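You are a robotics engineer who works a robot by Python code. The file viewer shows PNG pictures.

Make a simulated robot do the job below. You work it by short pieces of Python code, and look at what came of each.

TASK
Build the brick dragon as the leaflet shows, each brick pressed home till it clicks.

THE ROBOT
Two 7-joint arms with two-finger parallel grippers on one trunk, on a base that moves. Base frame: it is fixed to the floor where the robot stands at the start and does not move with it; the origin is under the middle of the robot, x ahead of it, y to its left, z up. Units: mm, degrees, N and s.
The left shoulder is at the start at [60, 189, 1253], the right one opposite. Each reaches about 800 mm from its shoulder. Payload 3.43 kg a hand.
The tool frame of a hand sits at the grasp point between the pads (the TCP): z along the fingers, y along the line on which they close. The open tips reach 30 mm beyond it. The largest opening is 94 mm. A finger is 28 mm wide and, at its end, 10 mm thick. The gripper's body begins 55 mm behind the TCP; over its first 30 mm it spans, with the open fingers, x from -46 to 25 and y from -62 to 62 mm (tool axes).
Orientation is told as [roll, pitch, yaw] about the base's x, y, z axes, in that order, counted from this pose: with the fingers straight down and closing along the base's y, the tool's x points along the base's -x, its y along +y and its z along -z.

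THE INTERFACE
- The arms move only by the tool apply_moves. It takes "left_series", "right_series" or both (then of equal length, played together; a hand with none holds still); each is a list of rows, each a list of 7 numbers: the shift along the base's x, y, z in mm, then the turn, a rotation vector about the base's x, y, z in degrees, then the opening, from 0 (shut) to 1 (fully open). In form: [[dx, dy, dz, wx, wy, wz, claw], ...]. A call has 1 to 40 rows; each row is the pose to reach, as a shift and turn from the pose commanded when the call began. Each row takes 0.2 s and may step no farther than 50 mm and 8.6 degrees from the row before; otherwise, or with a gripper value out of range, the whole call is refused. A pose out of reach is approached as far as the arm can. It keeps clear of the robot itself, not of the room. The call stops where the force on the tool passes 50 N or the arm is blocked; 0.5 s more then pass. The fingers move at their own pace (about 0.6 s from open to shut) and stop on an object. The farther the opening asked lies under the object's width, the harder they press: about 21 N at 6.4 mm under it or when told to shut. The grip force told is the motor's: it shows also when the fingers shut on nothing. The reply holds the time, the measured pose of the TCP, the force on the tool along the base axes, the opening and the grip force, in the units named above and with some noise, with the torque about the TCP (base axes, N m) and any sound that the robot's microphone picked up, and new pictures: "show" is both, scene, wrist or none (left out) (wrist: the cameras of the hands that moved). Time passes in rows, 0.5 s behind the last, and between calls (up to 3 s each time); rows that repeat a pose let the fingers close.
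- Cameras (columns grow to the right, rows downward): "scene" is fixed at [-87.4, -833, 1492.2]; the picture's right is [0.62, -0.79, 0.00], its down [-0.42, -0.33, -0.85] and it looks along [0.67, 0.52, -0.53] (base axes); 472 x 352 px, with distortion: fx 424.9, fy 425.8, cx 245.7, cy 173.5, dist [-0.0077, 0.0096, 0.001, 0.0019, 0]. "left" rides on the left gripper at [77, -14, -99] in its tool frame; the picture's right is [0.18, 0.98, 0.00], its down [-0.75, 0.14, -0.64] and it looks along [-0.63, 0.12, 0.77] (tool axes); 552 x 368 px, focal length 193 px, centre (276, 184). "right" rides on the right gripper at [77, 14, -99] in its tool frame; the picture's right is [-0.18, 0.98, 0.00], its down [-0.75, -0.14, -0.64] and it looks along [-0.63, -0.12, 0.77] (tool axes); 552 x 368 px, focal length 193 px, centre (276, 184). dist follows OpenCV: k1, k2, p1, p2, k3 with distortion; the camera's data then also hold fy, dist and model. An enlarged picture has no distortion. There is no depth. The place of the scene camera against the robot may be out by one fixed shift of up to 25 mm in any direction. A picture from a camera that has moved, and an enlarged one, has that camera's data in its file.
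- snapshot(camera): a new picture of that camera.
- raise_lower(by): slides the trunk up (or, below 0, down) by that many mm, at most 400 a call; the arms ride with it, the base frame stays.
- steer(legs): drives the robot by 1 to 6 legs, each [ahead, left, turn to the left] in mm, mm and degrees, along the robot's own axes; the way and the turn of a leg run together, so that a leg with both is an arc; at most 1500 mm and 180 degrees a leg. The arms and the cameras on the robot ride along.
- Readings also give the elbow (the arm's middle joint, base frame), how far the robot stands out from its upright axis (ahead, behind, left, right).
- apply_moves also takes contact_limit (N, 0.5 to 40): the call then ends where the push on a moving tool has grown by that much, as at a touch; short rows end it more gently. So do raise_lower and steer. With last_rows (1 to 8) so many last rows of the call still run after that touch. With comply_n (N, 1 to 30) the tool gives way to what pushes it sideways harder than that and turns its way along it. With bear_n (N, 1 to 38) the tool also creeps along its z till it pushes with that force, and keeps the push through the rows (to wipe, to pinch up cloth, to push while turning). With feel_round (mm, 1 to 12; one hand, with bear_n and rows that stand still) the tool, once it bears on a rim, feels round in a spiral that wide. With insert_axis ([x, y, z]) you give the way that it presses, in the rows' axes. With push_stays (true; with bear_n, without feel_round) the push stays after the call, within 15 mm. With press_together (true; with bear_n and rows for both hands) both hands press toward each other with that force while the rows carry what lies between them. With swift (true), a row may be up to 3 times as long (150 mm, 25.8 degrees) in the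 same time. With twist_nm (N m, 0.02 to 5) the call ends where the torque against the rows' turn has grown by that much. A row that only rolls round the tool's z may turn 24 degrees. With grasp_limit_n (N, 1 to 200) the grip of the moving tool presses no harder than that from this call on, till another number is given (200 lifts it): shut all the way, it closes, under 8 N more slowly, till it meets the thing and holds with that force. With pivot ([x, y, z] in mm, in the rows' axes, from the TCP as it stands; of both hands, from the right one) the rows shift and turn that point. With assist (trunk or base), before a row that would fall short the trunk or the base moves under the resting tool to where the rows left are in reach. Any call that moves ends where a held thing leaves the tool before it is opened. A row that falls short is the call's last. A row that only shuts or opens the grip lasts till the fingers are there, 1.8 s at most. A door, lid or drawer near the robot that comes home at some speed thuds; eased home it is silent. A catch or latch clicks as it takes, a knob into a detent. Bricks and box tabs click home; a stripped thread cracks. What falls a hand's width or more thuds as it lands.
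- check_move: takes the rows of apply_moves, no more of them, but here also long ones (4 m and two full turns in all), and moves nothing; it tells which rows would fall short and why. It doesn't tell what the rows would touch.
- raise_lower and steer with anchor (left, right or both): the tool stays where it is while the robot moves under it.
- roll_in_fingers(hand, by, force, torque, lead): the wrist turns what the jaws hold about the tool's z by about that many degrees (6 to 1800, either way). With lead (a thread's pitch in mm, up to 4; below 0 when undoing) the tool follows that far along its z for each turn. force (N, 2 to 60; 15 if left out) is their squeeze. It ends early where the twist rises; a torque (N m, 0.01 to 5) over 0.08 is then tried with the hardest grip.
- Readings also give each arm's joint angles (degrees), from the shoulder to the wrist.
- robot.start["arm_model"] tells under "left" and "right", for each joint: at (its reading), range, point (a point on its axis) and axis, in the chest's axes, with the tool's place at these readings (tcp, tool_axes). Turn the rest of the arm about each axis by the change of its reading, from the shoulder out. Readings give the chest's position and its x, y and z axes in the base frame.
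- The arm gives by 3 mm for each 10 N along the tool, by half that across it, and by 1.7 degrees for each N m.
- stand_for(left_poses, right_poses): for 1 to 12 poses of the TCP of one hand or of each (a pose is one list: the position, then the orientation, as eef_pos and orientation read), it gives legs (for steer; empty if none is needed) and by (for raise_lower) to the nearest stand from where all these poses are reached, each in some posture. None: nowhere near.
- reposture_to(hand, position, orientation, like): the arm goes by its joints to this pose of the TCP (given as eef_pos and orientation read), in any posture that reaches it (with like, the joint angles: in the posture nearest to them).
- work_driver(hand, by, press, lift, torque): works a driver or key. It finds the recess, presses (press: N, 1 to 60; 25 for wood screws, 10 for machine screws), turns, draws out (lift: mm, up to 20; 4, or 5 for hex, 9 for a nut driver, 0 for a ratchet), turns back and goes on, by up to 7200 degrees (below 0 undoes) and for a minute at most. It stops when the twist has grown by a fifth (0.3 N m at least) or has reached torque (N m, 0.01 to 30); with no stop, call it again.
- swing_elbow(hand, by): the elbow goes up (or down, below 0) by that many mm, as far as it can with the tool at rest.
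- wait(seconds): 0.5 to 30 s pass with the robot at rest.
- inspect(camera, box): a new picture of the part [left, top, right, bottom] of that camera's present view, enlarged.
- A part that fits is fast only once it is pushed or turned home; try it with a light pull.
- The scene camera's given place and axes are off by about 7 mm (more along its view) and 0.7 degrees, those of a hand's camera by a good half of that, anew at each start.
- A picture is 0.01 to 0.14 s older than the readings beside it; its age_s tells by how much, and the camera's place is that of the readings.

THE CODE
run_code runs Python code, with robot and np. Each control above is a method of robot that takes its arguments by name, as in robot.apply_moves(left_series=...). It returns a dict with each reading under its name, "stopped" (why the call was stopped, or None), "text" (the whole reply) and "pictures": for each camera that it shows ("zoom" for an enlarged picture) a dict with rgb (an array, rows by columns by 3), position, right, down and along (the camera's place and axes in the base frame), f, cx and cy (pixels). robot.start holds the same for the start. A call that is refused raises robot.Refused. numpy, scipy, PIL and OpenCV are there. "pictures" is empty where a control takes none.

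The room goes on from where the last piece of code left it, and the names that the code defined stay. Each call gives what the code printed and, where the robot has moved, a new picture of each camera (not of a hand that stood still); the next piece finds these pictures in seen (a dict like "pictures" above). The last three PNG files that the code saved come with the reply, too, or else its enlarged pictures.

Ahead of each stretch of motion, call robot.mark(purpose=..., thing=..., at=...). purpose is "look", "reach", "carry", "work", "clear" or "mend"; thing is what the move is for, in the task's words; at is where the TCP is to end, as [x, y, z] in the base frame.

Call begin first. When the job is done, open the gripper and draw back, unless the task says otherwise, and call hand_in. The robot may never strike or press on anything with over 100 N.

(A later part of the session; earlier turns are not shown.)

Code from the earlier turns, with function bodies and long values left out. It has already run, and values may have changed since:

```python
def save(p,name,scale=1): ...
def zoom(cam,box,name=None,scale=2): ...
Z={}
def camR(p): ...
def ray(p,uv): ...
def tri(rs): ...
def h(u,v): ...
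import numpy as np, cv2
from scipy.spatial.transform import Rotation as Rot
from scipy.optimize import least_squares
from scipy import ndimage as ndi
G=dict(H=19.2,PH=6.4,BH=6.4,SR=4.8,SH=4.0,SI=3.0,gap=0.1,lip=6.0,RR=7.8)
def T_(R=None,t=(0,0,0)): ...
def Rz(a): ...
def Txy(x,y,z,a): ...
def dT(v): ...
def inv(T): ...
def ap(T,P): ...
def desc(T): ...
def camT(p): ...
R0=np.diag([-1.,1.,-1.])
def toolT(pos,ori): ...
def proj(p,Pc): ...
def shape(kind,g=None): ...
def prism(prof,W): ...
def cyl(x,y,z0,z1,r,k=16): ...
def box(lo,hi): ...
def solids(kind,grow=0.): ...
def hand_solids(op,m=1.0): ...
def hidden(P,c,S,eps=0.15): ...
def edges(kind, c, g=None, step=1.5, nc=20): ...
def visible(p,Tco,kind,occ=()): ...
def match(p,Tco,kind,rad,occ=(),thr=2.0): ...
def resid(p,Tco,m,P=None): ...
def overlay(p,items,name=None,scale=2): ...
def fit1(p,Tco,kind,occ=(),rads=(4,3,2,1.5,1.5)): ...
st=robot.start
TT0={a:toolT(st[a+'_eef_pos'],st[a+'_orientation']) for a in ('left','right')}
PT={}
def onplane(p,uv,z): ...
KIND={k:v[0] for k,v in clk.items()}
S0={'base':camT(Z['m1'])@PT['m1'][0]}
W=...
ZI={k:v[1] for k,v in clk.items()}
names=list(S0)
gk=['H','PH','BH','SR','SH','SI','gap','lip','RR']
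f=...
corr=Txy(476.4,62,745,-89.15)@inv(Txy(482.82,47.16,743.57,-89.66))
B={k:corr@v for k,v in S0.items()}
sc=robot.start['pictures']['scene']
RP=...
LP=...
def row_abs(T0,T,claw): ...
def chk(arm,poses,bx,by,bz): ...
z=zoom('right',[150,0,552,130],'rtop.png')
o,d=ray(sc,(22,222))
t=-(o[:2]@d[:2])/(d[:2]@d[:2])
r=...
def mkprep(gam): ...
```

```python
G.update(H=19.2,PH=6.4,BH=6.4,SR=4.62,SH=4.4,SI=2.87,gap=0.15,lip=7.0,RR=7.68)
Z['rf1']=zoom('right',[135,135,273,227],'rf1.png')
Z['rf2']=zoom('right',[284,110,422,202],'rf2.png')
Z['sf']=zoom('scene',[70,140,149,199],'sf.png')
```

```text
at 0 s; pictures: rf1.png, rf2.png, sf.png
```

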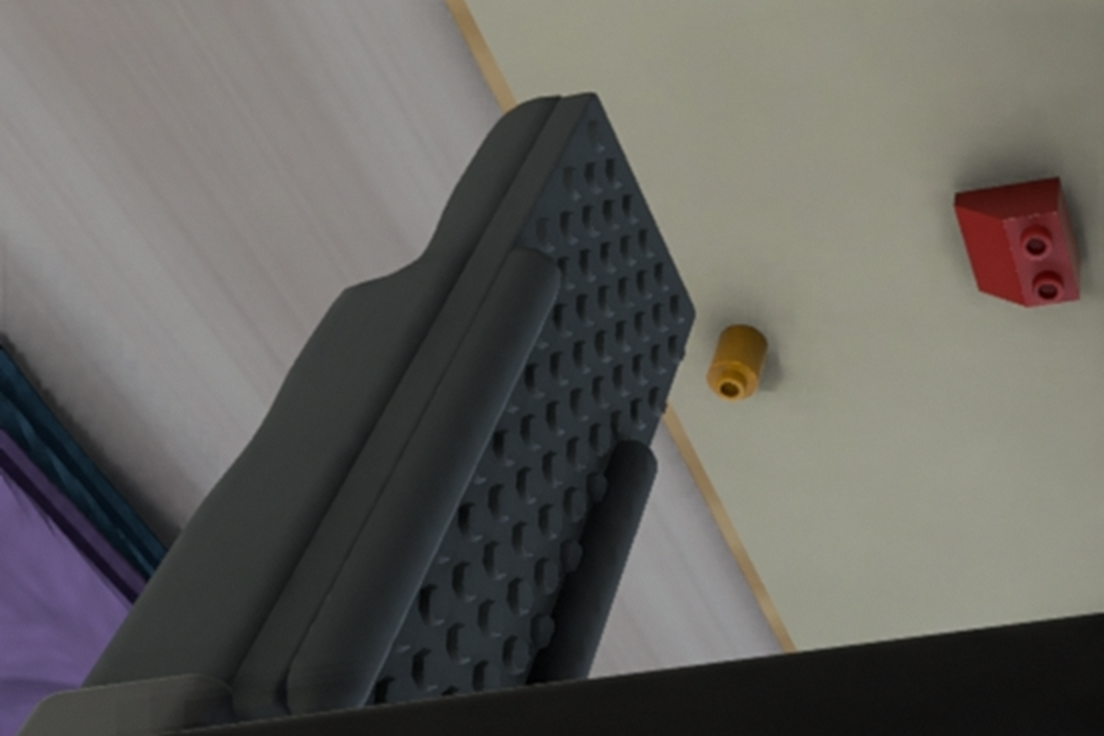

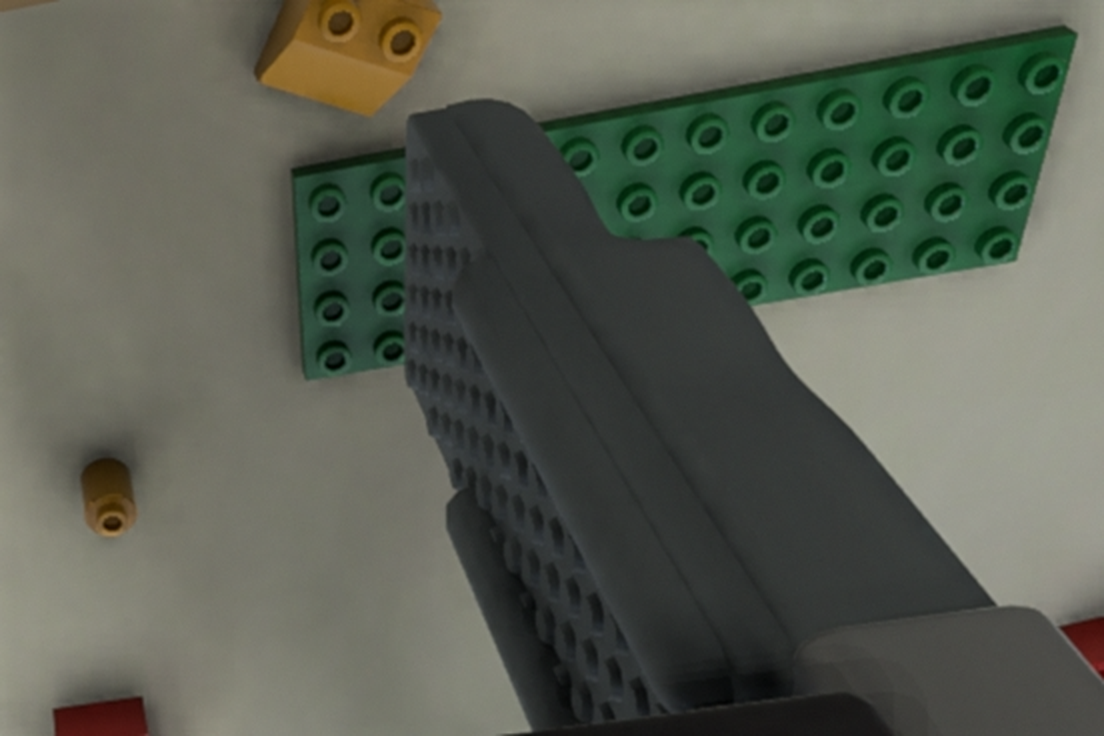

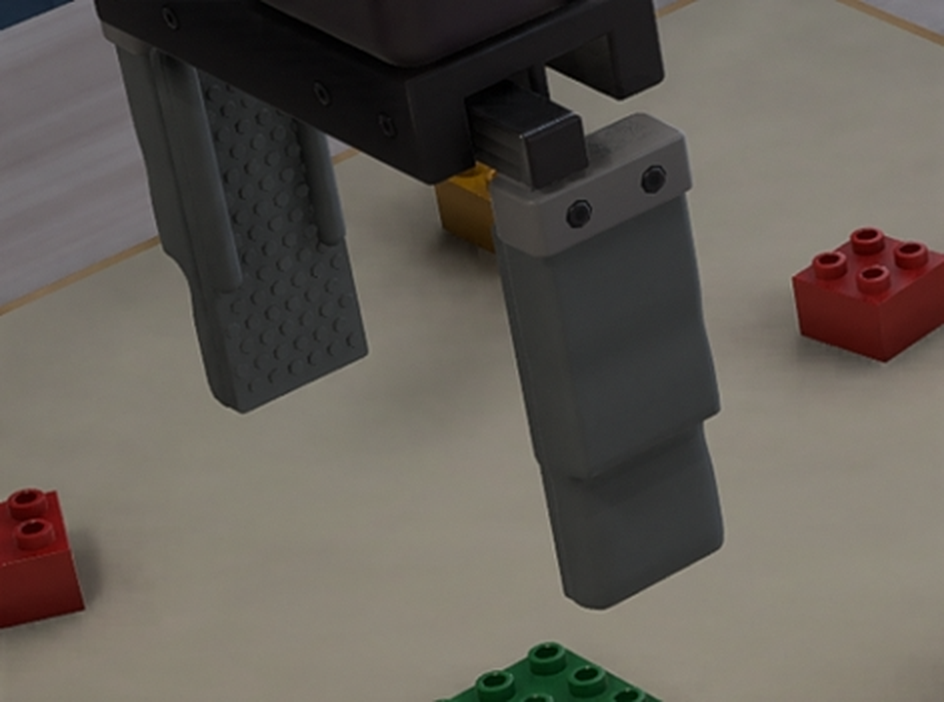

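```python
src2=r'''
def mount(arm):
    s=1 if arm=='right' else -1
    a=np.radians(10.6)*s;e=np.radians(39.9)
    right=np.array([-np.sin(a),np.cos(a),0]);hz=np.array([-np.cos(a),-np.sin(a),0])
    along=hz*np.sin(e)+np.array([0,0,np.cos(e)]);down=np.cross(along,right)
    return T_(np.array([right,down,along]).T,(77,14*s,-99))
TM={a:mount(a) for a in ('left','right')}
def logT(T): return np.r_[T[:3,3],np.degrees(Rot.from_matrix(T[:3,:3]).as_rotvec())]
X={};PRI={};OBS=[];STOP={};EXTRA=[]
def addvar(k,x0,sig,mean=None):
    X[k]=np.array(x0,float);PRI[k]=(np.array(x0 if mean is None else mean,float),np.array(sig,float)*np.ones(len(x0)))
def newstop(arm,p,op):
    k='st%d'%len(STOP);STOP[k]=dict(arm=arm,T=camT(p)@inv(TM[arm]),op=op)
    addvar(k,np.zeros(6),SSIG);return k
SSIG=[.2,.2,.2,.04,.04,.04]
def toolW(k): return STOP[k]['T']@dT(X[k])
def camW(cam,stop):
    if cam=='scene': return SCN@dT(X['scene'])
    return toolW(stop)@TM[cam]@dT(X[cam])
# object reference: ('mat',var) | ('on',platevar,T) | ('held',var,stop)
def objW(ref):
    if ref[0]=='mat': v=X[ref[1]];return Txy(v[0],v[1],X['z'][0],v[2])
    if ref[0]=='on': return objW(('mat',ref[1]))@ref[2]
    if ref[0]=='held': return toolW(ref[2])@HELD0[ref[1]]@dT(X[ref[1]])
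    if ref[0]=='free': return objW(('mat',ref[3]))@ref[2]@dT(X[ref[1]])
HELD0={}
def deps(o):
    r=o['ref'];d=[o['cam']]+([o['stop']] if o['cam']!='scene' else [])+[r[1]]
    d+=[r[2]] if r[0]=='held' else ['z']
    if r[0]=='free': d.append(r[3])
    return list(dict.fromkeys(d))
def Tco_(o): return inv(camW(o['cam'],o['stop']))@objW(o['ref'])
def occ_(o):
    Ci=inv(camW(o['cam'],o['stop']))
    return [(Ci@toolW(s),hand_solids(STOP[s]['op'],o.get('mg',1.0))) for s in o['hands']]+[(Ci@objW(r),solids(k,0.5)) for r,k in o['others']]
def linz(o,rad):
    T=Tco_(o);p=o['p'];m=match(p,T,o['kind'],rad,occ_(o),thr=1.5)
    if m is None or len(m['w'])<20: o['L']=None;return
    r=resid(p,T,m);J=np.array([(resid(p,T@dT(np.eye(6)[i]*1e-3),m)-r)/1e-3 for i in range(6)]).T
    c=max(.35,rad/3);v=np.zeros(6)
    for it in range(4):
        w=1/np.sqrt(1+((r+J@v)/c)**2);A=J*w[:,None]
        v=-np.linalg.solve(A.T@A+np.eye(6)*(8. if rad<2.5 else 1.),A.T@(r*w))
    sig=max(0.7,np.sqrt(len(r)/500))
    Q,R=np.linalg.qr(A/sig);o['L']=(inv(T),R,Q.T@(r*w/sig));o['n']=len(r);o['med']=np.median(abs(r))
def ores(o):
    Ti,R,b=o['L'];return R@logT(Ti@Tco_(o))+b
def solve(free=None,obs=None,iters=3,cov=False):
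    obs=[o for o in (OBS if obs is None else obs) if o.get('L') is not None]
    free=list(X) if free is None else free
    off={};n=0
    for k in free: off[k]=n;n+=len(X[k])
    terms=[((lambda o=o:ores(o)),deps(o),4.) for o in obs]+[(f,d,5.) for f,d in EXTRA]
    for it in range(iters):
        H=np.zeros((n,n));g=np.zeros(n)
        for k in free:
            m,s=PRI[k];i=np.arange(len(m))+off[k];H[i,i]+=1/s**2;g[i]+=(X[k]-m)/s**2
        for fn,dd,c in terms:
            dd=[k for k in dd if k in off]
            if not dd: continue
            r=fn();J=[];I=[]
            for k in dd:
                for j in range(len(X[k])):
                    X[k][j]+=1e-4;J.append((fn()-r)/1e-4);X[k][j]-=1e-4;I.append(off[k]+j)
            J=np.array(J).T;w=1/np.sqrt(1+(r@r)/c**2/4)
            H[np.ix_(I,I)]+=w*J.T@J;g[I]+=w*J.T@r
        d=-np.linalg.solve(H,g)
        for k in free: X[k]+=d[off[k]:off[k]+len(X[k])]
    if cov:
        sd=np.sqrt(np.diag(np.linalg.inv(H)));return {k:sd[off[k]:off[k]+len(X[k])] for k in free}
def addobs(p,cam,stop,ref,kind,hands=(),others=(),name=''):
    o=dict(p=p,cam=cam,stop=stop,ref=ref,kind=kind,hands=list(hands),others=list(others),name=name);OBS.append(o);return o
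def show(obs,name):
    p=obs[0]['p'];return overlay(p,[(Tco_(o),o['kind'],occ_(o)) for o in obs if o['p'] is p],name)
def report(obs):
    for o in obs:
        if o.get('L') is None: print(o['cam'],o['name'],'none')
        else: print(o['cam'],o['stop'],o['name'],'n',o['n'],'med %.2f chi %.1f'%(o['med'],np.linalg.norm(ores(o))))
def zoom_on(cam,stop,pts,mag=6,pad=6):
    p0=robot.start['pictures'][cam];uv=proj(p0,ap(inv(camW(cam,stop)),pts));hh,ww=p0['rgb'].shape[:2]
    lo=uv.min(0)-pad;hi=uv.max(0)+pad;c=(lo+hi)/2;w=min(max(ww/mag,hi[0]-lo[0],(hi[1]-lo[1])*ww/hh),ww);hgt=w*hh/ww
    if not(0<c[0]<ww and 0<c[1]<hh): return None
    x0=np.clip(c[0]-w/2,0,ww-w);y0=np.clip(c[1]-hgt/2,0,hh-hgt)
    return robot.inspect(camera=cam,box=[int(x0),int(y0),int(min(ww,np.ceil(x0+w))),int(min(hh,np.ceil(y0+hgt)))])['pictures']['zoom']
def corners(ref,kind):
    prof,W,st,H=shape(kind);L=prof[1,0]
    return ap(objW(ref),[[a,b,c] for a in (-L,L) for b in (-W,W) for c in (0,H+4.5)])
'''
open('ba.py','w').write(src2); exec(src2)
SCN=camT(sc)
addvar('scene',np.zeros(6),[15,15,18,.7,.7,.7]);addvar('left',np.zeros(6),[3,3,3,.4,.4,.4]);addvar('right',np.zeros(6),[3,3,3,.4,.4,.4])
addvar('z',[745],20);addvar('fing',[14,30,47.6],[.4,.4,.5])
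X['scene']=logT(inv(SCN)@corr@SCN)
for k in names: d=desc(B[k]);addvar(k,[d[0],d[1],d[5]],[50,50,20 if KIND[k]!='round' else .01])
s0={'left':newstop('left',Z['lp'],94.2),'right':newstop('right',Z['rp'],94.2)}
for a in s0: print(a,desc(STOP[s0[a]]['T']@T_(R0)),st[a+'_eef_pos'])
for k in names:
    o=addobs(Z[ZI[k]],'scene',None,('mat',k),KIND[k],name=k);linz(o,2)
for a,k in (('left','lp'),('right','rp')):
    o=addobs(Z[k],a,s0[a],('mat','base'),'base',[s0[a]],name='base');o['mg']=3
    X[a]=logT(inv(toolW(s0[a])@TM[a])@objW(('mat','base'))@inv(PT[k][0]));linz(o,2)
FC={'left':[('lf1',1,-1,(637,133)),('lf1',-1,-1,(647,402)),('lf2',1,1,(413,112)),('lf2',-1,1,(307,341))],
    'right':[('rf1',1,-1,(596,92)),('rf1',-1,-1,(696,315)),('rf2',1,1,(407,114))]}
def mkf(a):
    def fn():
        w,zz,y=X['fing'];Ci=inv(TM[a]@dT(X[a]))
        return np.concatenate([(proj(Z[k],ap(Ci,[[sx*w,sy*y,zz]]))[0]-h(*uv))/1.5 for k,sx,sy,uv in FC[a]])
    return fn
for a in FC: EXTRA.append((mkf(a),[a,'fing']))
def fsc():
    w,zz,y=X['fing'];Ci=inv(camW('scene',None))@toolW(s0['right'])
    return np.concatenate([(proj(Z['sf'],ap(Ci,[[sx*w,y,zz]]))[0]-h(*uv))/1.5 for sx,uv in ((1,(243,414)),(-1,(369,354)))])
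EXTRA.append((fsc,['scene','fing',s0['right']]))
sd=solve(iters=5,cov=True)
for k in ['scene','left','right','z','fing','base']: print(k,X[k].round(2),sd[k].round(2))
print([f().round(1) for f,d in EXTRA])
# more bricks in the hand cameras
new=[]
for a,ks in (('left',['SA','X1','H1','R4','A','R2','SH']),('right',['SA','X1','H1','H2','SH'])):
    for k in ks:
        p=zoom_on(a,s0[a],corners(('mat',k),KIND[k]))
        if p: new.append(addobs(p,a,s0[a],('mat',k),KIND[k],[s0[a]],name=k))
for rad in (8,5,3,2,1.5):
    for o in (new if rad>2 else OBS): linz(o,rad)
    sd=solve(iters=2,cov=True)
report(OBS)
for k in X: print(k,X[k].round(2),sd[k].round(2))
```

```text
left [ 413.9   250.47 1006.5    -0.04   -0.01    0.03] [414.4, 251.0, 1007.1]
right [ 332.37 -108.95 1030.37    0.      0.02    0.04] [332.3, -109.0, 1029.8]
scene [-11.69  -7.58   5.09  -0.    -0.26  -0.4 ] [1.59 1.02 0.89 0.05 0.09 0.06]
left [ 0.54 -0.53  3.46  0.01 -0.04  0.2 ] [0.31 0.45 0.9  0.12 0.1  0.07]
right [ 2.47  2.81 -2.38  0.07  0.03  0.09] [0.33 0.43 0.93 0.09 0.09 0.08]
z [745.69] [0.74]
fing [13.71 30.01 47.51] [0.13 0.39 0.29]
base [477.38  63.99 -89.21] [0.51 0.28 0.09]
[array([ 0.3,  0.2,  0.3, -0. , -0.4, -0.3,  0.1,  0.2]), array([-0.9, -0.1,  0.1,  0.3,  0.5,  0.2]), array([-0.1,  0.4, -0. ,  0.3])]
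scene None base n 2495 med 0.23 chi 4.2
scene None SA n 260 med 0.27 chi 5.8
scene None R1 n 321 med 0.21 chi 1.6
scene None R2 n 310 med 0.24 chi 2.2
scene None O n 431 med 0.25 chi 1.6
scene None P n 518 med 0.18 chi 1.0
scene None R3 n 322 med 0.23 chi 0.9
scene None SB n 232 med 0.11 chi 0.8
scene None R4 n 309 med 0.20 chi 2.2
scene None A n 511 med 0.21 chi 1.6
scene None H1 n 136 med 0.25 chi 2.8
scene None H2 n 137 med 0.26 chi 2.2
scene None X1 n 237 med 0.19 chi 3.7
scene None SH n 279 med 0.23 chi 3.5
left st0 base n 2461 med 0.28 chi 4.4
right st1 base n 1258 med 0.28 chi 5.0
left st0 SA n 266 med 0.47 chi 5.3
left st0 X1 n 245 med 0.42 chi 5.7
left st0 H1 n 140 med 0.33 chi 3.4
left st0 R4 n 310 med 0.40 chi 4.1
left st0 A n 433 med 0.27 chi 2.6
left st0 R2 n 323 med 0.21 chi 1.9
left st0 SH n 270 med 0.34 chi 4.3
right st1 SA n 262 med 0.32 chi 3.6
right st1 X1 n 248 med 0.25 chi 2.9
right st1 H1 n 140 med 0.19 chi 1.0
right st1 H2 n 137 med 0.27 chi 2.3
right st1 SH n 263 med 0.29 chi 3.5
scene [-12.15  -3.19   6.79   0.17  -0.25  -0.24] [0.99 0.58 0.72 0.01 0.05 0.03]
left [ 1.31 -0.83  2.54 -0.18 -0.27  0.29] [0.18 0.32 0.68 0.04 0.05 0.06]
right [ 2.25  3.38 -3.72  0.15  0.02  0.26] [0.23 0.35 0.63 0.05 0.06 0.06]
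z [746.34] [0.64]
fing [13.77 30.05 47.81] [0.12 0.39 0.22]
base [477.27  63.82 -89.42] [0.36 0.21 0.06]
SA [411.71 -19.53 -27.65] [0.37 0.19 0.09]
R1 [585.89  45.22 -55.01] [0.37 0.29 0.2 ]
R2 [671.81 228.18 -81.15] [0.41 0.35 0.15]
O [755.9  183.38 -81.63] [0.4  0.44 0.22]
P [666.36 112.6  -85.07] [0.38 0.36 0.16]
R3 [739.48  27.99 -32.42] [0.39 0.42 0.23]
SB [ 765.61 -108.58 -105.23] [0.43 0.45 0.24]
R4 [ 647.93 -106.92  -89.95] [0.41 0.34 0.15]
A [ 729.88 -186.99  -21.87] [0.46 0.42 0.09]
H1 [537.75 -92.73 -15.37] [0.4  0.25 0.01]
H2 [ 529.67 -268.48    1.7 ] [0.51 0.27 0.01]
X1 [ 503.91 -172.59  -90.41] [0.44 0.24 0.1 ]
SH [431.4  301.65 153.46] [0.42 0.2  0.08]
st0 [-0.    0.35 -0.04 -0.01 -0.    0.01] [0.19 0.17 0.19 0.04 0.04 0.04]
st1 [-0.   -0.35  0.04  0.01  0.    0.01] [0.19 0.17 0.19 0.04 0.04 0.04]
at 0 s; pictures: 168_zoom.png, 169_zoom.png, 170_zoom.png
```

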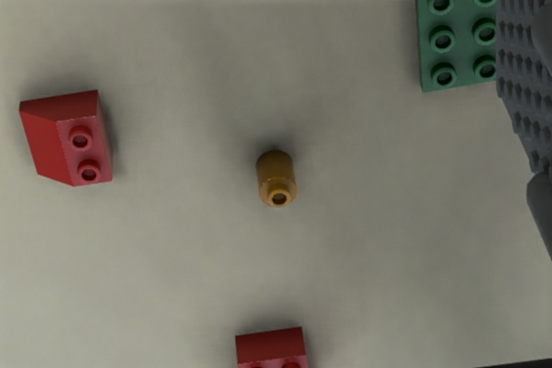

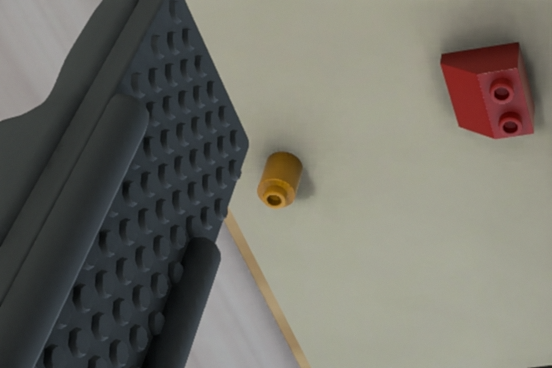

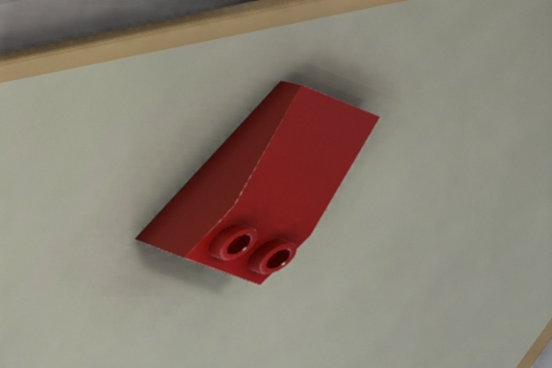

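```python
def proj(p,Pc): return np.c_[p['f']*Pc[:,0]/Pc[:,2]+p['cx']-.5,p['f']*Pc[:,1]/Pc[:,2]+p['cy']-.5]
for o in OBS: linz(o,1.5)
solve()
robot.mark(purpose='reach',thing='first red 2x2 brick',at=[586,45,784])
r=robot.steer(legs=[[185,0,0]]); print(r['text'])
if not r['stopped']:
    r=robot.raise_lower(by=-80); print(r['text'])
LAST=r
```

```text
clock: 2.0
left_eef_pos: [597.4, 251.5, 1008.3]
left_orientation: [-0.1, 0.2, 0.0]
left_ft_force: [-1.3, -1.0, 0.1]
left_ft_torque: [0.01, -0.01, -0.04]
left_opening: 94.2
left_grip_force: 0.1
left_joint angles: [9.9, 31.3, 22.5, 105.8, 0.0, 20.5, -10.0]
left_elbow: [467.7, 229.6, 1454.5]
right_eef_pos: [516.5, -108.4, 1030.3]
right_orientation: [0.1, 0.2, 0.0]
right_ft_force: [-0.9, 0.4, 0.4]
right_ft_torque: [0.01, -0.02, 0.0]
right_opening: 94.3
right_grip_force: 0.1
right_joint angles: [-16.3, 17.9, 27.4, 121.2, 0.0, 13.6, 16.4]
right_elbow: [419.6, -136.3, 1489.6]
trunk travel left (down, up): [-825.0, 165.0]
robot x, y, heading: [183.7, 1.1, 0.2]
stands out: [462.0, 232.0, 313.0, 270.0]
chest position: [184.3, 0.5, 1252.9]
chest axes: [[1.0, 0.0, -0.003], [0.0, 1.0, -0.0005], [0.003, 0.0005, 1.0]]
clock: 3.6
left_eef_pos: [594.2, 250.9, 928.9]
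left_orientation: [0.0, 0.1, 0.0]
left_ft_force: [-0.4, -0.6, -0.1]
left_ft_torque: [0.01, -0.05, 0.01]
left_opening: 94.2
left_grip_force: 0.1
left_joint angles: [9.9, 31.3, 22.7, 105.7, 0.0, 20.4, -9.9]
left_elbow: [467.6, 227.1, 1374.1]
right_eef_pos: [514.6, -109.2, 950.8]
right_orientation: [0.0, 0.1, 0.0]
right_ft_force: [-0.1, 0.1, -0.4]
right_ft_torque: [0.01, 0.01, 0.0]
right_opening: 94.3
right_grip_force: 0.1
right_joint angles: [-16.2, 18.0, 27.6, 121.0, -0.1, 13.4, 16.3]
right_elbow: [421.2, -139.0, 1412.4]
trunk travel left (down, up): [-745.0, 245.0]
robot x, y, heading: [183.5, 1.1, 0.2]
stands out: [461.0, 232.0, 313.0, 270.0]
chest position: [183.0, 0.5, 1173.4]
chest axes: [[1.0, 0.0001, -0.0014], [-0.0001, 1.0, -0.0004], [0.0014, 0.0004, 1.0]]
at 4 s; pictures: scene, right, left
```

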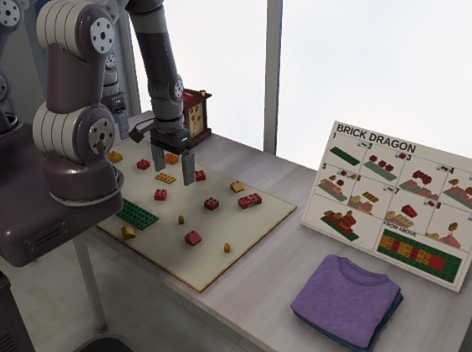

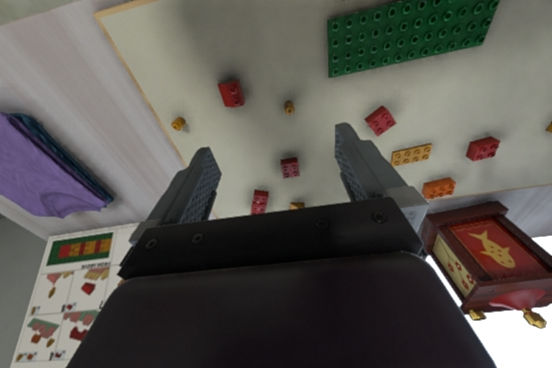

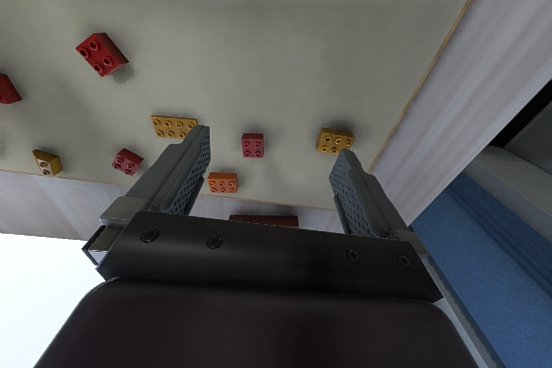

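```python
LOOSE=[k for k in names if k!='base']
CUR={}
def here(arm,op=None):
    p=robot.snapshot(camera=arm)['pictures'][arm]
    CUR[arm]=newstop(arm,p,LAST[arm+'_opening'] if op is None else op);return CUR[arm]
def look_mat(arm,ks,others=()):
    s=CUR[arm];out=[]
    for k in ks:
        ref=('mat',k);pts=corners(ref,KIND[k])
        if (ap(inv(camW(arm,s)),pts)[:,2]<20).any(): continue
        p=zoom_on(arm,s,pts)
        if p: out.append(addobs(p,arm,s,ref,KIND[k],[s],others,name=k))
    return out
def refine(new,rads=(8,5,3,2,1.5),full=True):
    fr=list(dict.fromkeys(sum([deps(o) for o in new],[])))
    for rad in rads:
        for o in new: linz(o,rad)
        sd=solve(free=None if (full and rad<2.5) else fr,iters=2,cov=True)
    report(new);return sd
for a in ('left','right'): here(a); print(desc(STOP[CUR[a]]['T']@T_(R0)))
new=look_mat('left',['R1','R2','O','P','R3','SB'])+look_mat('right',['base','R1','R2','O','P','R4','A','H1','H2','X1'])
sd=refine(new)
for k in X: print(k,X[k].round(2),sd[k].round(2))
show([new[6]],'o1.png');show([new[7]],'o2.png');show([new[1]],'o3.png')
```

```text
[596.21 250.59 927.29  -0.05  -0.    -0.01]
[ 514.81 -108.19  950.14   -0.06    0.06    0.01]
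left st2 R1 n 330 med 0.45 chi 2.6
left st2 R2 n 329 med 0.44 chi 2.9
left st2 O n 446 med 0.30 chi 2.9
left st2 P n 374 med 0.46 chi 3.3
left st2 R3 n 287 med 0.44 chi 3.2
left st2 SB n 249 med 0.32 chi 3.8
right st3 base n 1644 med 0.81 chi 11.5
right st3 R1 n 184 med 0.83 chi 6.7
right st3 R2 n 265 med 0.63 chi 6.1
right st3 O n 34 med 0.27 chi 2.4
right st3 P n 278 med 0.49 chi 3.3
right st3 R4 n 206 med 0.33 chi 9.8
right st3 A n 196 med 0.77 chi 9.8
right st3 H1 n 90 med 0.36 chi 2.5
right st3 H2 n 143 med 0.66 chi 5.1
right st3 X1 n 138 med 0.40 chi 4.7
scene [-10.03  -3.44   7.65   0.19  -0.37  -0.33] [0.71 0.51 0.6  0.01 0.03 0.02]
left [ 0.98 -0.78  2.73 -0.1  -0.14  0.16] [0.15 0.31 0.65 0.03 0.04 0.04]
right [ 2.26  3.11 -3.79  0.08 -0.02  0.14] [0.18 0.32 0.62 0.03 0.04 0.04]
z [746.01] [0.62]
fing [13.78 30.03 47.78] [0.12 0.39 0.22]
base [477.46  64.33 -89.29] [0.32 0.15 0.04]
SA [412.   -19.33 -27.54] [0.33 0.16 0.08]
R1 [586.16  45.61 -54.82] [0.33 0.17 0.07]
R2 [671.43 229.21 -80.96] [0.35 0.2  0.08]
O [755.89 184.68 -81.32] [0.35 0.24 0.09]
P [666.46 113.5  -84.93] [0.33 0.2  0.06]
R3 [739.86  28.93 -32.18] [0.34 0.23 0.11]
SB [ 766.34 -107.46 -105.06] [0.36 0.26 0.1 ]
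R4 [ 648.58 -106.21  -89.8 ] [0.35 0.2  0.13]
A [ 730.85 -185.87  -22.04] [0.37 0.24 0.08]
H1 [538.34 -92.21 -15.37] [0.34 0.16 0.01]
H2 [ 530.56 -267.99    1.7 ] [0.39 0.18 0.01]
X1 [ 504.62 -172.21  -90.32] [0.36 0.16 0.09]
SH [430.9  301.98 153.63] [0.36 0.16 0.07]
st0 [ 0.41  0.64  0.16  0.   -0.06  0.04] [0.14 0.14 0.14 0.03 0.03 0.03]
st1 [-0.31 -0.4   0.36 -0.1   0.03 -0.05] [0.15 0.15 0.15 0.03 0.03 0.03]
st2 [-0.38 -0.18 -0.17 -0.02  0.06 -0.04] [0.15 0.15 0.14 0.03 0.03 0.03]
st3 [ 0.28 -0.06 -0.35  0.12 -0.03  0.06] [0.15 0.14 0.14 0.03 0.03 0.03]
at 4 s; pictures: o1.png, o2.png, o3.png
```

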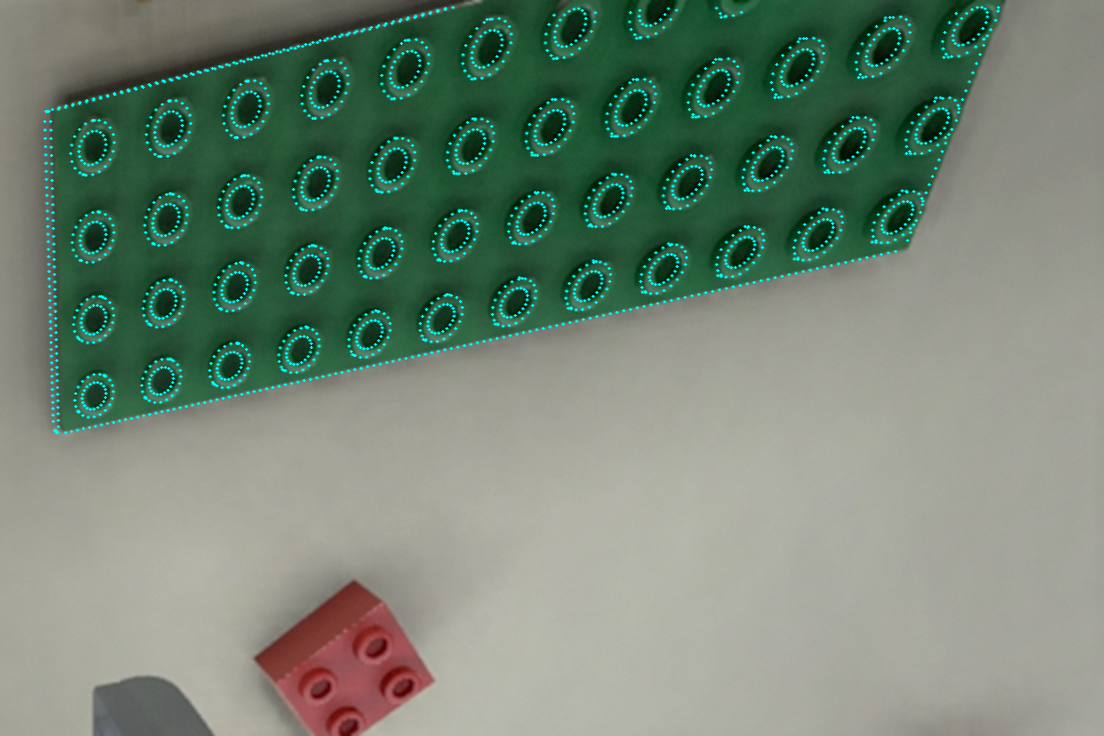

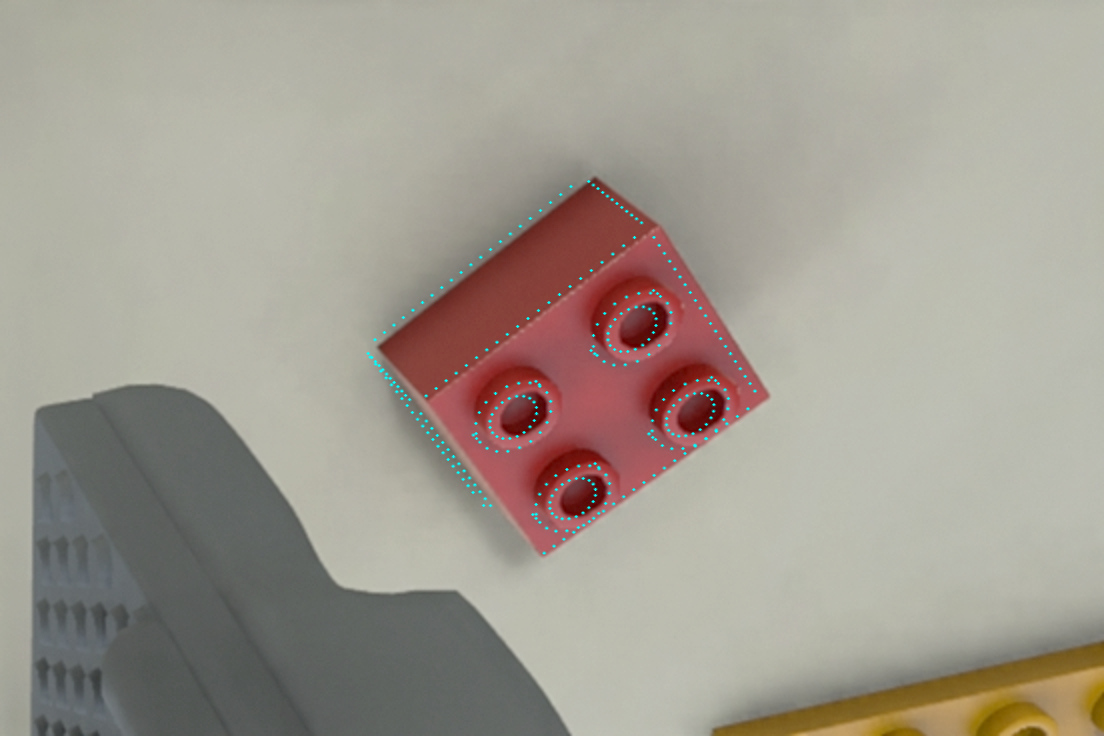

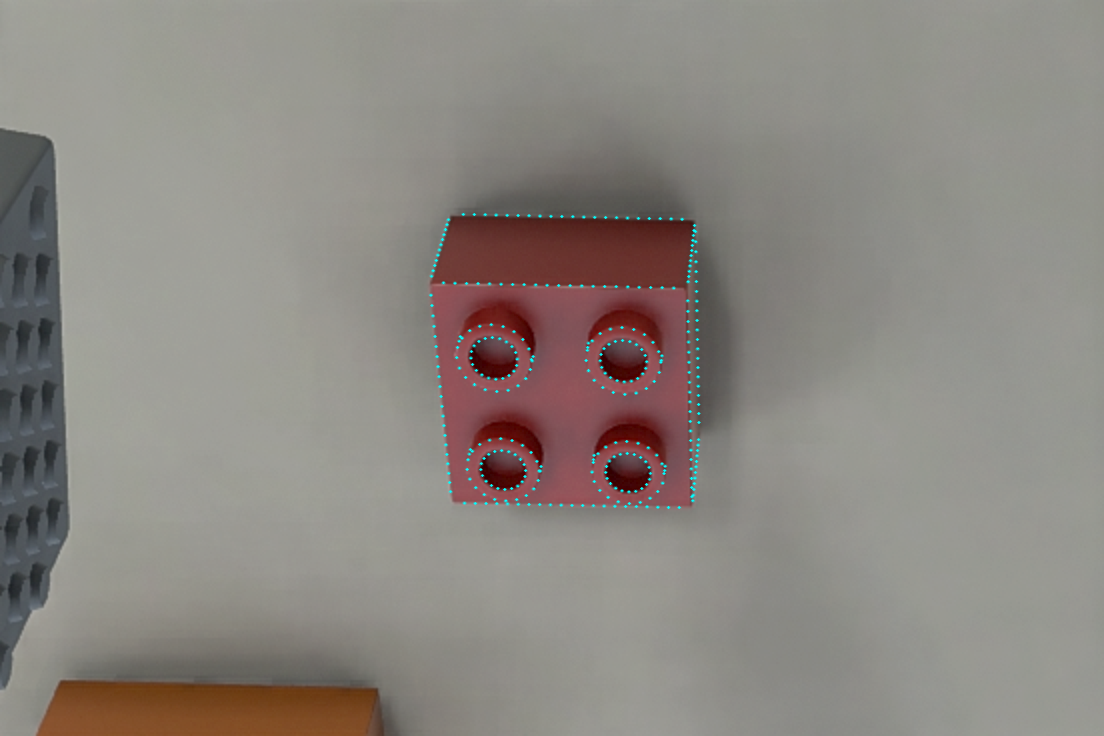

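```python
SSIG=[.7,.7,.7,.08,.08,.08]
for k in STOP: PRI[k]=(np.zeros(6),np.array(SSIG))
for rad in (8,6,4,3,2,1.5,1.5):
    for o in (OBS if rad<3 else new): linz(o,rad)
    sd=solve(iters=2,cov=True)
report(OBS)
for k in X: print(k,X[k].round(2),sd[k].round(2))
show([new[7]],'o2.png')
```

```text
scene None base n 2495 med 0.24 chi 4.8
scene None SA n 260 med 0.28 chi 4.9
scene None R1 n 320 med 0.22 chi 1.8
scene None R2 n 312 med 0.24 chi 2.4
scene None O n 432 med 0.24 chi 2.0
scene None P n 518 med 0.18 chi 1.4
scene None R3 n 323 med 0.25 chi 2.6
scene None SB n 233 med 0.13 chi 1.2
scene None R4 n 309 med 0.20 chi 2.2
scene None A n 512 med 0.21 chi 2.2
scene None H1 n 136 med 0.25 chi 2.5
scene None H2 n 137 med 0.26 chi 2.4
scene None X1 n 238 med 0.23 chi 4.5
scene None SH n 279 med 0.23 chi 3.6
left st0 base n 2454 med 0.34 chi 6.5
right st1 base n 1260 med 0.32 chi 6.5
left st0 SA n 266 med 0.43 chi 4.7
left st0 X1 n 245 med 0.41 chi 5.5
left st0 H1 n 139 med 0.33 chi 3.6
left st0 R4 n 310 med 0.37 chi 4.3
left st0 A n 441 med 0.28 chi 2.7
left st0 R2 n 323 med 0.23 chi 2.3
left st0 SH n 270 med 0.31 chi 3.8
right st1 SA n 262 med 0.32 chi 3.2
right st1 X1 n 248 med 0.24 chi 2.6
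right st1 H1 n 139 med 0.19 chi 1.3
right st1 H2 n 137 med 0.25 chi 2.3
right st1 SH n 263 med 0.27 chi 3.6
left st2 R1 n 330 med 0.48 chi 3.1
left st2 R2 n 333 med 0.49 chi 3.7
left st2 O n 447 med 0.29 chi 3.2
left st2 P n 382 med 0.42 chi 3.4
left st2 R3 n 295 med 0.44 chi 3.0
left st2 SB n 248 med 0.36 chi 3.9
right st3 base n 2213 med 0.34 chi 7.4
right st3 R1 n 330 med 0.30 chi 4.3
right st3 R2 n 317 med 0.42 chi 4.8
right st3 O n 56 med 0.27 chi 2.6
right st3 P n 450 med 0.39 chi 3.7
right st3 R4 n 305 med 0.30 chi 2.1
right st3 A n 195 med 0.35 chi 2.1
right st3 H1 n 143 med 0.51 chi 2.8
right st3 H2 n 146 med 0.46 chi 4.5
right st3 X1 n 255 med 0.22 chi 3.9
scene [-9.7  -3.29  8.17  0.21 -0.42 -0.32] [1.45 0.66 0.8  0.01 0.07 0.04]
left [ 0.85 -0.74  2.38 -0.1  -0.15  0.17] [0.24 0.34 0.78 0.06 0.07 0.08]
right [ 1.95  3.25 -3.97  0.13  0.14  0.17] [0.26 0.35 0.63 0.06 0.08 0.08]
z [746.37] [0.73]
fing [13.8  30.05 47.88] [0.13 0.39 0.23]
base [477.19  64.74 -89.27] [0.48 0.37 0.08]
SA [411.73 -18.9  -27.46] [0.5  0.38 0.11]
R1 [585.73  46.42 -54.84] [0.49 0.4  0.09]
R2 [671.17 229.81 -80.96] [0.54 0.46 0.11]
O [755.55 185.32 -81.43] [0.52 0.54 0.12]
P [666.07 114.18 -84.95] [0.49 0.46 0.09]
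R3 [739.43  29.57 -32.2 ] [0.49 0.53 0.13]
SB [ 765.87 -106.83 -105.06] [0.55 0.56 0.12]
R4 [ 648.22 -105.48  -89.74] [0.54 0.44 0.12]
A [ 730.4  -185.36  -21.66] [0.6  0.52 0.1 ]
H1 [538.03 -91.72 -15.37] [0.53 0.38 0.01]
H2 [ 530.4  -267.57    1.7 ] [0.67 0.39 0.01]
X1 [ 504.33 -171.75  -90.33] [0.59 0.38 0.1 ]
SH [430.59 302.58 153.63] [0.59 0.38 0.1 ]
st0 [ 0.47  1.35 -0.1  -0.   -0.03  0.03] [0.44 0.38 0.41 0.06 0.06 0.05]
st1 [-0.26 -0.27  0.17  0.02  0.03  0.  ] [0.44 0.41 0.42 0.06 0.06 0.05]
st2 [-0.22  0.68 -0.15 -0.02  0.03 -0.02] [0.44 0.41 0.41 0.06 0.06 0.05]
st3 [ 0.01 -1.79  0.08  0.   -0.02  0.  ] [0.44 0.38 0.41 0.06 0.06 0.05]
at 4 s; pictures: o2.png
```

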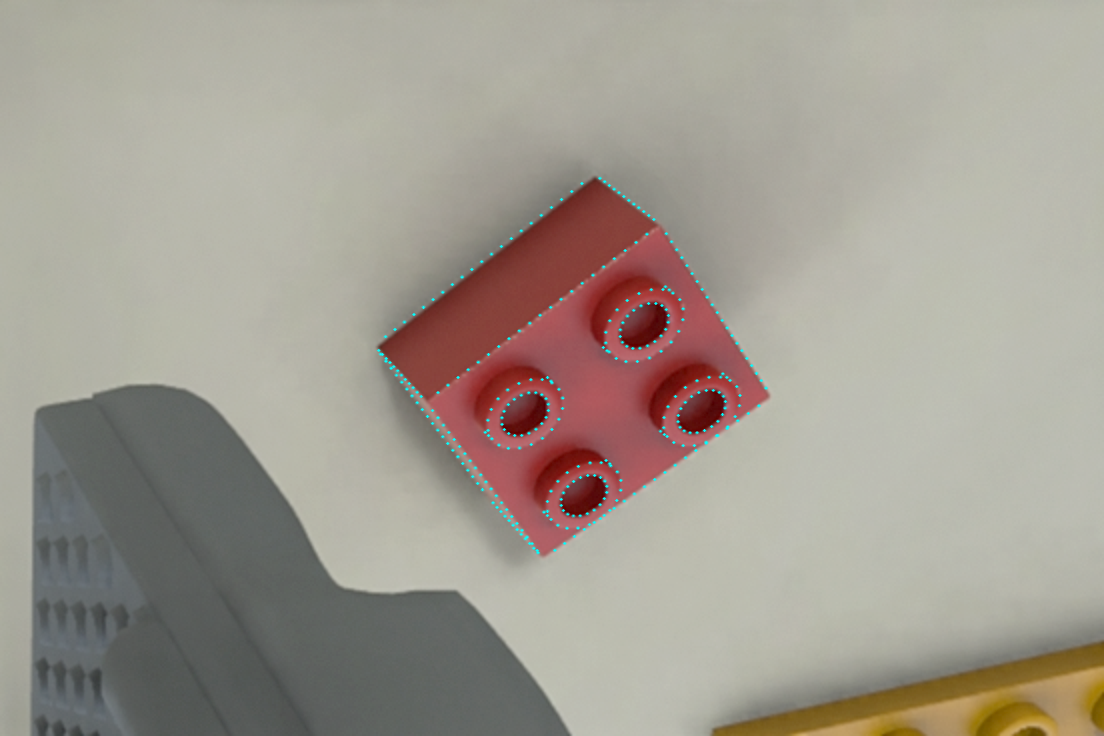

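```python
src3=r'''
PSI={'left':0.,'right':0.}
def yawof(T,near):
    a=np.degrees(np.arctan2(-T[1,0],-T[0,0]));return a+360*np.round((near-a)/360)
def brief(r,arm):
    print('t',r['clock'],'stopped',r['stopped'],'pos',r[arm+'_eef_pos'],r[arm+'_orientation'],'F',r[arm+'_ft_force'],'M',r[arm+'_ft_torque'],'open',r[arm+'_opening'],'grip',r[arm+'_grip_force'])
    known=('clock','left_','right_','trunk travel','robot x','stands out','chest')
    for l in r['text'].split('\n'):
        if not l.startswith(known) or 'mean' in l: print('   >>',l)
def plan(arm,way,op,T0=None,v=36.,w=7.5,rnd=25.,op0=None,Rend=None,opwin=(0,.6),turnwin=None):
    # way: list of (x,y,z,psi); rounded corners, eased speed
    T0=toolW(CUR[arm]) if T0 is None else T0
    p0=yawof(T0,PSI[arm]);W=np.array([list(T0[:3,3])+[p0]]+[list(q) for q in way],float)
    k=v/w;W[:,3]*=k;pts=[W[0]]
    for i in range(1,len(W)-1):
        a,b,c=W[i-1],W[i],W[i+1];la,lc=np.linalg.norm(a-b),np.linalg.norm(c-b)
        A=b+(a-b)*min(rnd/la,.6 if i==1 else .5);C=b+(c-b)*min(2*rnd/lc,.5)
        if i==len(W)-2 and i>1 or len(W)==3 and lc<la: A=b+(a-b)*min(2*rnd/la,.5);C=b+(c-b)*min(rnd/lc,.55)
        t=np.linspace(0,1,20)[:,None];pts+=list((1-t)**2*A+2*t*(1-t)*b+t**2*C)
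    pts=np.array(pts+[W[-1]]);d=np.diff(pts,axis=0)
    s=np.r_[0,np.cumsum(np.maximum(np.linalg.norm(d[:,:3],axis=1),abs(d[:,3]))+1e-9)]
    n=2
    while True:
        i=np.arange(n);vel=np.minimum(np.minimum((i+1)*.3,(n-i)*.22),1.)
        if vel.sum()*v>=s[-1]: break
        n+=1
    u=np.cumsum(vel)/vel.sum();Q=np.array([np.interp(u*s[-1],s,pts[:,j]) for j in range(4)]).T;Q[:,3]/=k
    tilt0=Rot.from_matrix(T0[:3,:3]@(Rz(p0)@R0).T).as_rotvec()
    tilt1=np.zeros(3) if Rend is None else Rot.from_matrix(Rend@(Rz(Q[-1,3])@R0).T).as_rotvec()
    op0=OP[arm] if op0 is None else op0;rows=[]
    for q,ui in zip(Q,u):
        R=Rot.from_rotvec(tilt0*(1-ui)+tilt1*ui).as_matrix()@Rz(q[3])@R0
        f=np.clip((ui-opwin[0])/(opwin[1]-opwin[0]),0,1)
        rows.append([float(x) for x in row_abs(T0,T_(R,q[:3]),op0+(op-op0)*f)])
    return rows,Q[-1,3]
OP={'left':1.,'right':1.}
def run(arm,rows,psi=None,**kw):
    global LAST
    LAST=robot.apply_moves(**{arm+'_series':rows},**kw);OP[arm]=rows[-1][6]
    if psi is not None: PSI[arm]=psi
    brief(LAST,arm);return LAST
def go(arm,way,op,**kw):
    rows,psi=plan(arm,way,op,**kw)
    c=robot.check_move(**{arm+'_series':rows})['text']
    if 'every row' not in c: print('CHECK:',c);raise RuntimeError('not in reach')
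    print(len(rows),'rows');r=run(arm,rows,psi);print('   joints',r[arm+'_joint angles'],'chest',r['chest position']);return r
def tdesc(T): return desc(T@T_(R0))
def grasp_pose(k,psi,tip,dx=0.):
    T=objW(('mat',k));a=X[k][2]
    if KIND[k]!='round':
        m=90 if KIND[k]=='b22' else 180;psi=a+m*np.round((psi-a)/m)
        c=ap(T,[[dx,0,0]])[0]
    else: c=T[:3,3]+Rz(psi)@[dx,0,0]
    return np.array([c[0],c[1],c[2]+tip+30,psi])
'''
open('mv.py','w').write(src3); exec(src3)
g=grasp_pose('R1',35,7.5);print(g)
robot.mark(purpose='reach',thing='first red 2x2 brick',at=[float(x) for x in g[:3]])
go('right',[g+[0,0,65,0],g],0.57,rnd=35)
here('right');new=look_mat('right',['R1','R3','P','R4','H1','R2','O'])
sd=refine(new);print(tdesc(toolW(CUR['right'])),g,X[CUR['right']].round(2),X['right'].round(2),X['z'])
print('brick in tool',desc(inv(toolW(CUR['right'])@T_(R0))@objW(('mat','R1'))))
show([new[0]],'o1.png')
```

```text
[585.73053115  46.42192417 783.87338526  35.15991525]
11 rows
t 6.6 stopped None pos [585.9, 44.7, 786.1] [-0.1, 0.3, 35.1] F [-0.7, -0.9, 0.2] M [0.02, 0.02, -0.03] open 53.7 grip 0.2
   >> right joints allow a turn about the tool's z of: [170.0, -170.0]
   joints [-34.4, 60.0, 23.0, 79.2, 0.1, 17.8, -0.8] chest [183.2, 1.5, 1174.2]
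right st4 R1 n 149 med 0.17 chi 0.6
right R3 none
right P none
right st4 R4 n 179 med 0.36 chi 3.7
right R2 none
right O none
[584.9   45.36 784.68  -0.01  -0.08  35.14] [585.73053115  46.42192417 783.87338526  35.15991525] [ 0.02 -0.26 -0.05  0.02 -0.13 -0.04] [ 1.89  3.04 -4.    0.06  0.17  0.16] [746.40084545]
brick in tool [  1.22   0.48 -38.28  -0.08   0.01 -89.98]
at 7 s; pictures: scene, right, o1.png
```

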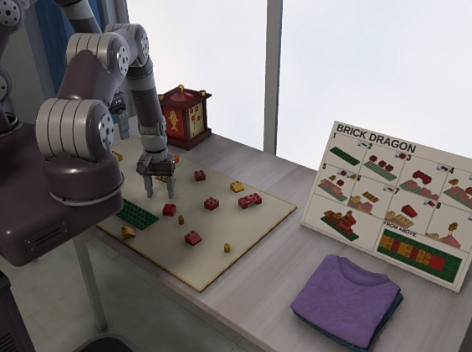

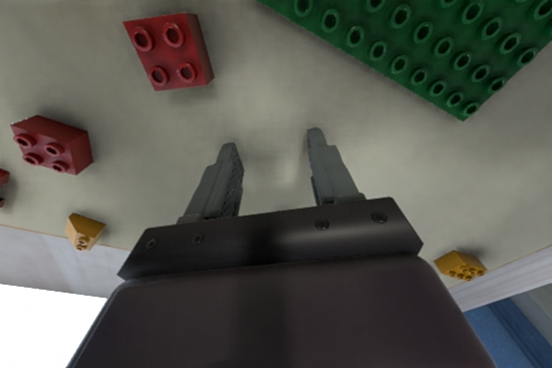

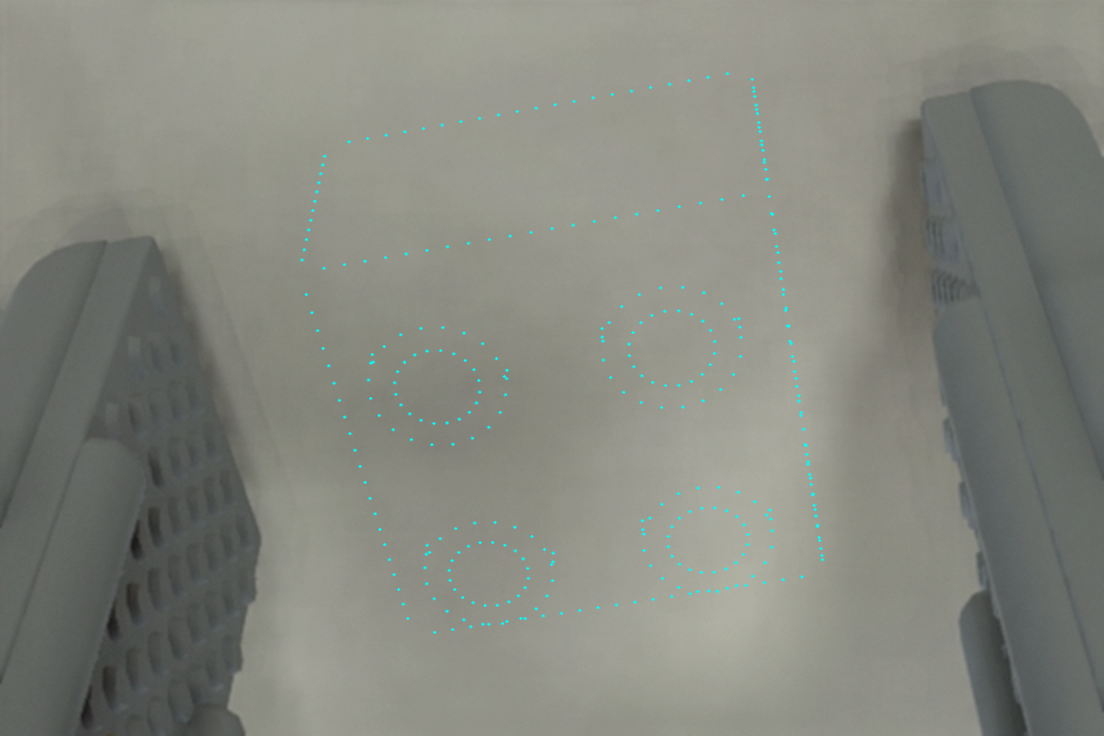

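```python
print(LAST['text'])
for o in new: OBS.remove(o)
PSI['right']=0;rows,_=plan('right',[g+[0,0,65,0],g],0.57,T0=toolW('st3'),rnd=35,op0=1.);PSI['right']=35.16
for q in rows: print((np.array(q[:3])+toolW('st3')[:3,3]).round(1),np.round(q[3:],2))
p=seen['right'];Cw=camW('right',CUR['right'])
def hit(cam,stop,p,uv,z):
    C=camW(cam,stop);d=C[:3,:3]@[(uv[0]+.5-p['cx'])/p['f'],(uv[1]+.5-p['cy'])/p['f'],1];return C[:3,3]+d*(z-C[2,3])/d[2]
W=np.array([hit('right',CUR['right'],p,uv,770) for uv in [(141,39),(172,35),(158,76),(187,72)]]);print(W.round(1),W.mean(0))
z1=zoom('scene',[120,160,210,240],'s1.png'); z2=zoom('right',[60,0,420,240],'s2.png')
```

```text
clock: 6.6
left_eef_pos: [594.9, 250.9, 927.2]
left_orientation: [-0.1, 0.1, 0.0]
left_ft_force: [-0.3, -0.2, -0.7]
left_ft_torque: [0.01, -0.02, 0.02]
left_opening: 94.2
left_grip_force: 0.0
left_joint angles: [9.9, 31.3, 22.7, 105.8, 0.1, 20.3, -9.9]
left_elbow: [467.6, 227.1, 1374.1]
right_eef_pos: [585.9, 44.7, 786.1]
right_orientation: [-0.1, 0.3, 35.1]
right_ft_force: [-0.7, -0.9, 0.2]
right_ft_torque: [0.02, 0.02, -0.03]
right_opening: 53.7
right_grip_force: 0.2
right_joint angles: [-34.4, 60.0, 23.0, 79.2, 0.1, 17.8, -0.8]
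right_elbow: [487.5, -20.6, 1242.1]
right joints allow a turn about the tool's z of: [170.0, -170.0]
trunk travel left (down, up): [-745.0, 245.0]
robot x, y, heading: [183.5, 1.1, 0.2]
stands out: [461.0, 232.0, 313.0, 279.0]
chest position: [183.2, 1.5, 1174.2]
chest axes: [[1.0, 0.0001, -0.0019], [-0.0001, 1.0, -0.001], [0.0019, 0.001, 1.0]]
Traceback (most recent call last):
  File "code21", line 3, in <module>
    for o in new: OBS.remove(o)
                  ~~~~~~~~~~^^^
ValueError: The truth value of an array with more than one element is ambiguous. Use a.any() or a.all()
at 7 s; pictures: none, as the robot has not moved
```

```python
def drop(obs):
    ids={id(o) for o in obs};OBS[:]=[o for o in OBS if id(o) not in ids]
drop(new)
PSI['right']=0;rows,_=plan('right',[g+[0,0,65,0],g],0.57,T0=toolW('st3'),rnd=35,op0=1.);PSI['right']=35.16
for q in rows: print((np.array(q[:3])+toolW('st3')[:3,3]).round(1),np.round(q[3:],2))
p=seen['right'];Cw=camW('right',CUR['right'])
def hit(cam,stop,p,uv,z):
    C=camW(cam,stop);d=C[:3,:3]@[(uv[0]+.5-p['cx'])/p['f'],(uv[1]+.5-p['cy'])/p['f'],1];return C[:3,3]+d*(z-C[2,3])/d[2]
W=np.array([hit('right',CUR['right'],p,uv,770) for uv in [(141,39),(172,35),(158,76),(187,72)]]);print(W.round(1),W.mean(0))
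z1=zoom('scene',[120,160,210,240],'s1.png'); z2=zoom('right',[60,0,420,240],'s2.png')
```

```text
[ 518.2 -102.3  945.2] [ 0.01 -0.    1.7   0.97]
[525.1 -87.2 935.4] [ 0.02 -0.01  5.1   0.92]
[535.4 -64.6 920.7] [ 0.03 -0.01 10.2   0.84]
[546.8 -39.4 904.4] [ 0.05 -0.02 15.87  0.75]
[558.2 -14.2 888.1] [ 0.06 -0.03 21.53  0.66]
[569.6  10.9 871.6] [ 0.07 -0.04 27.18  0.57]
[579.7  33.1 850.8] [ 0.08 -0.05 32.16  0.57]
[585.1  45.1 826.1] [ 0.09 -0.06 34.86  0.57]
[585.7  46.4 805.1] [ 0.09 -0.07 35.17  0.57]
[585.7  46.4 790.9] [ 0.09 -0.08 35.17  0.57]
[585.7  46.4 783.9] [ 0.09 -0.08 35.17  0.57]
[[545.9 -42.9 770. ]
 [537.9 -29.3 770. ]
 [559.7 -34.4 770. ]
 [551.2 -20.3 770. ]] [548.66944044 -31.71537235 770.        ]
at 7 s; pictures: s1.png, s2.png
```

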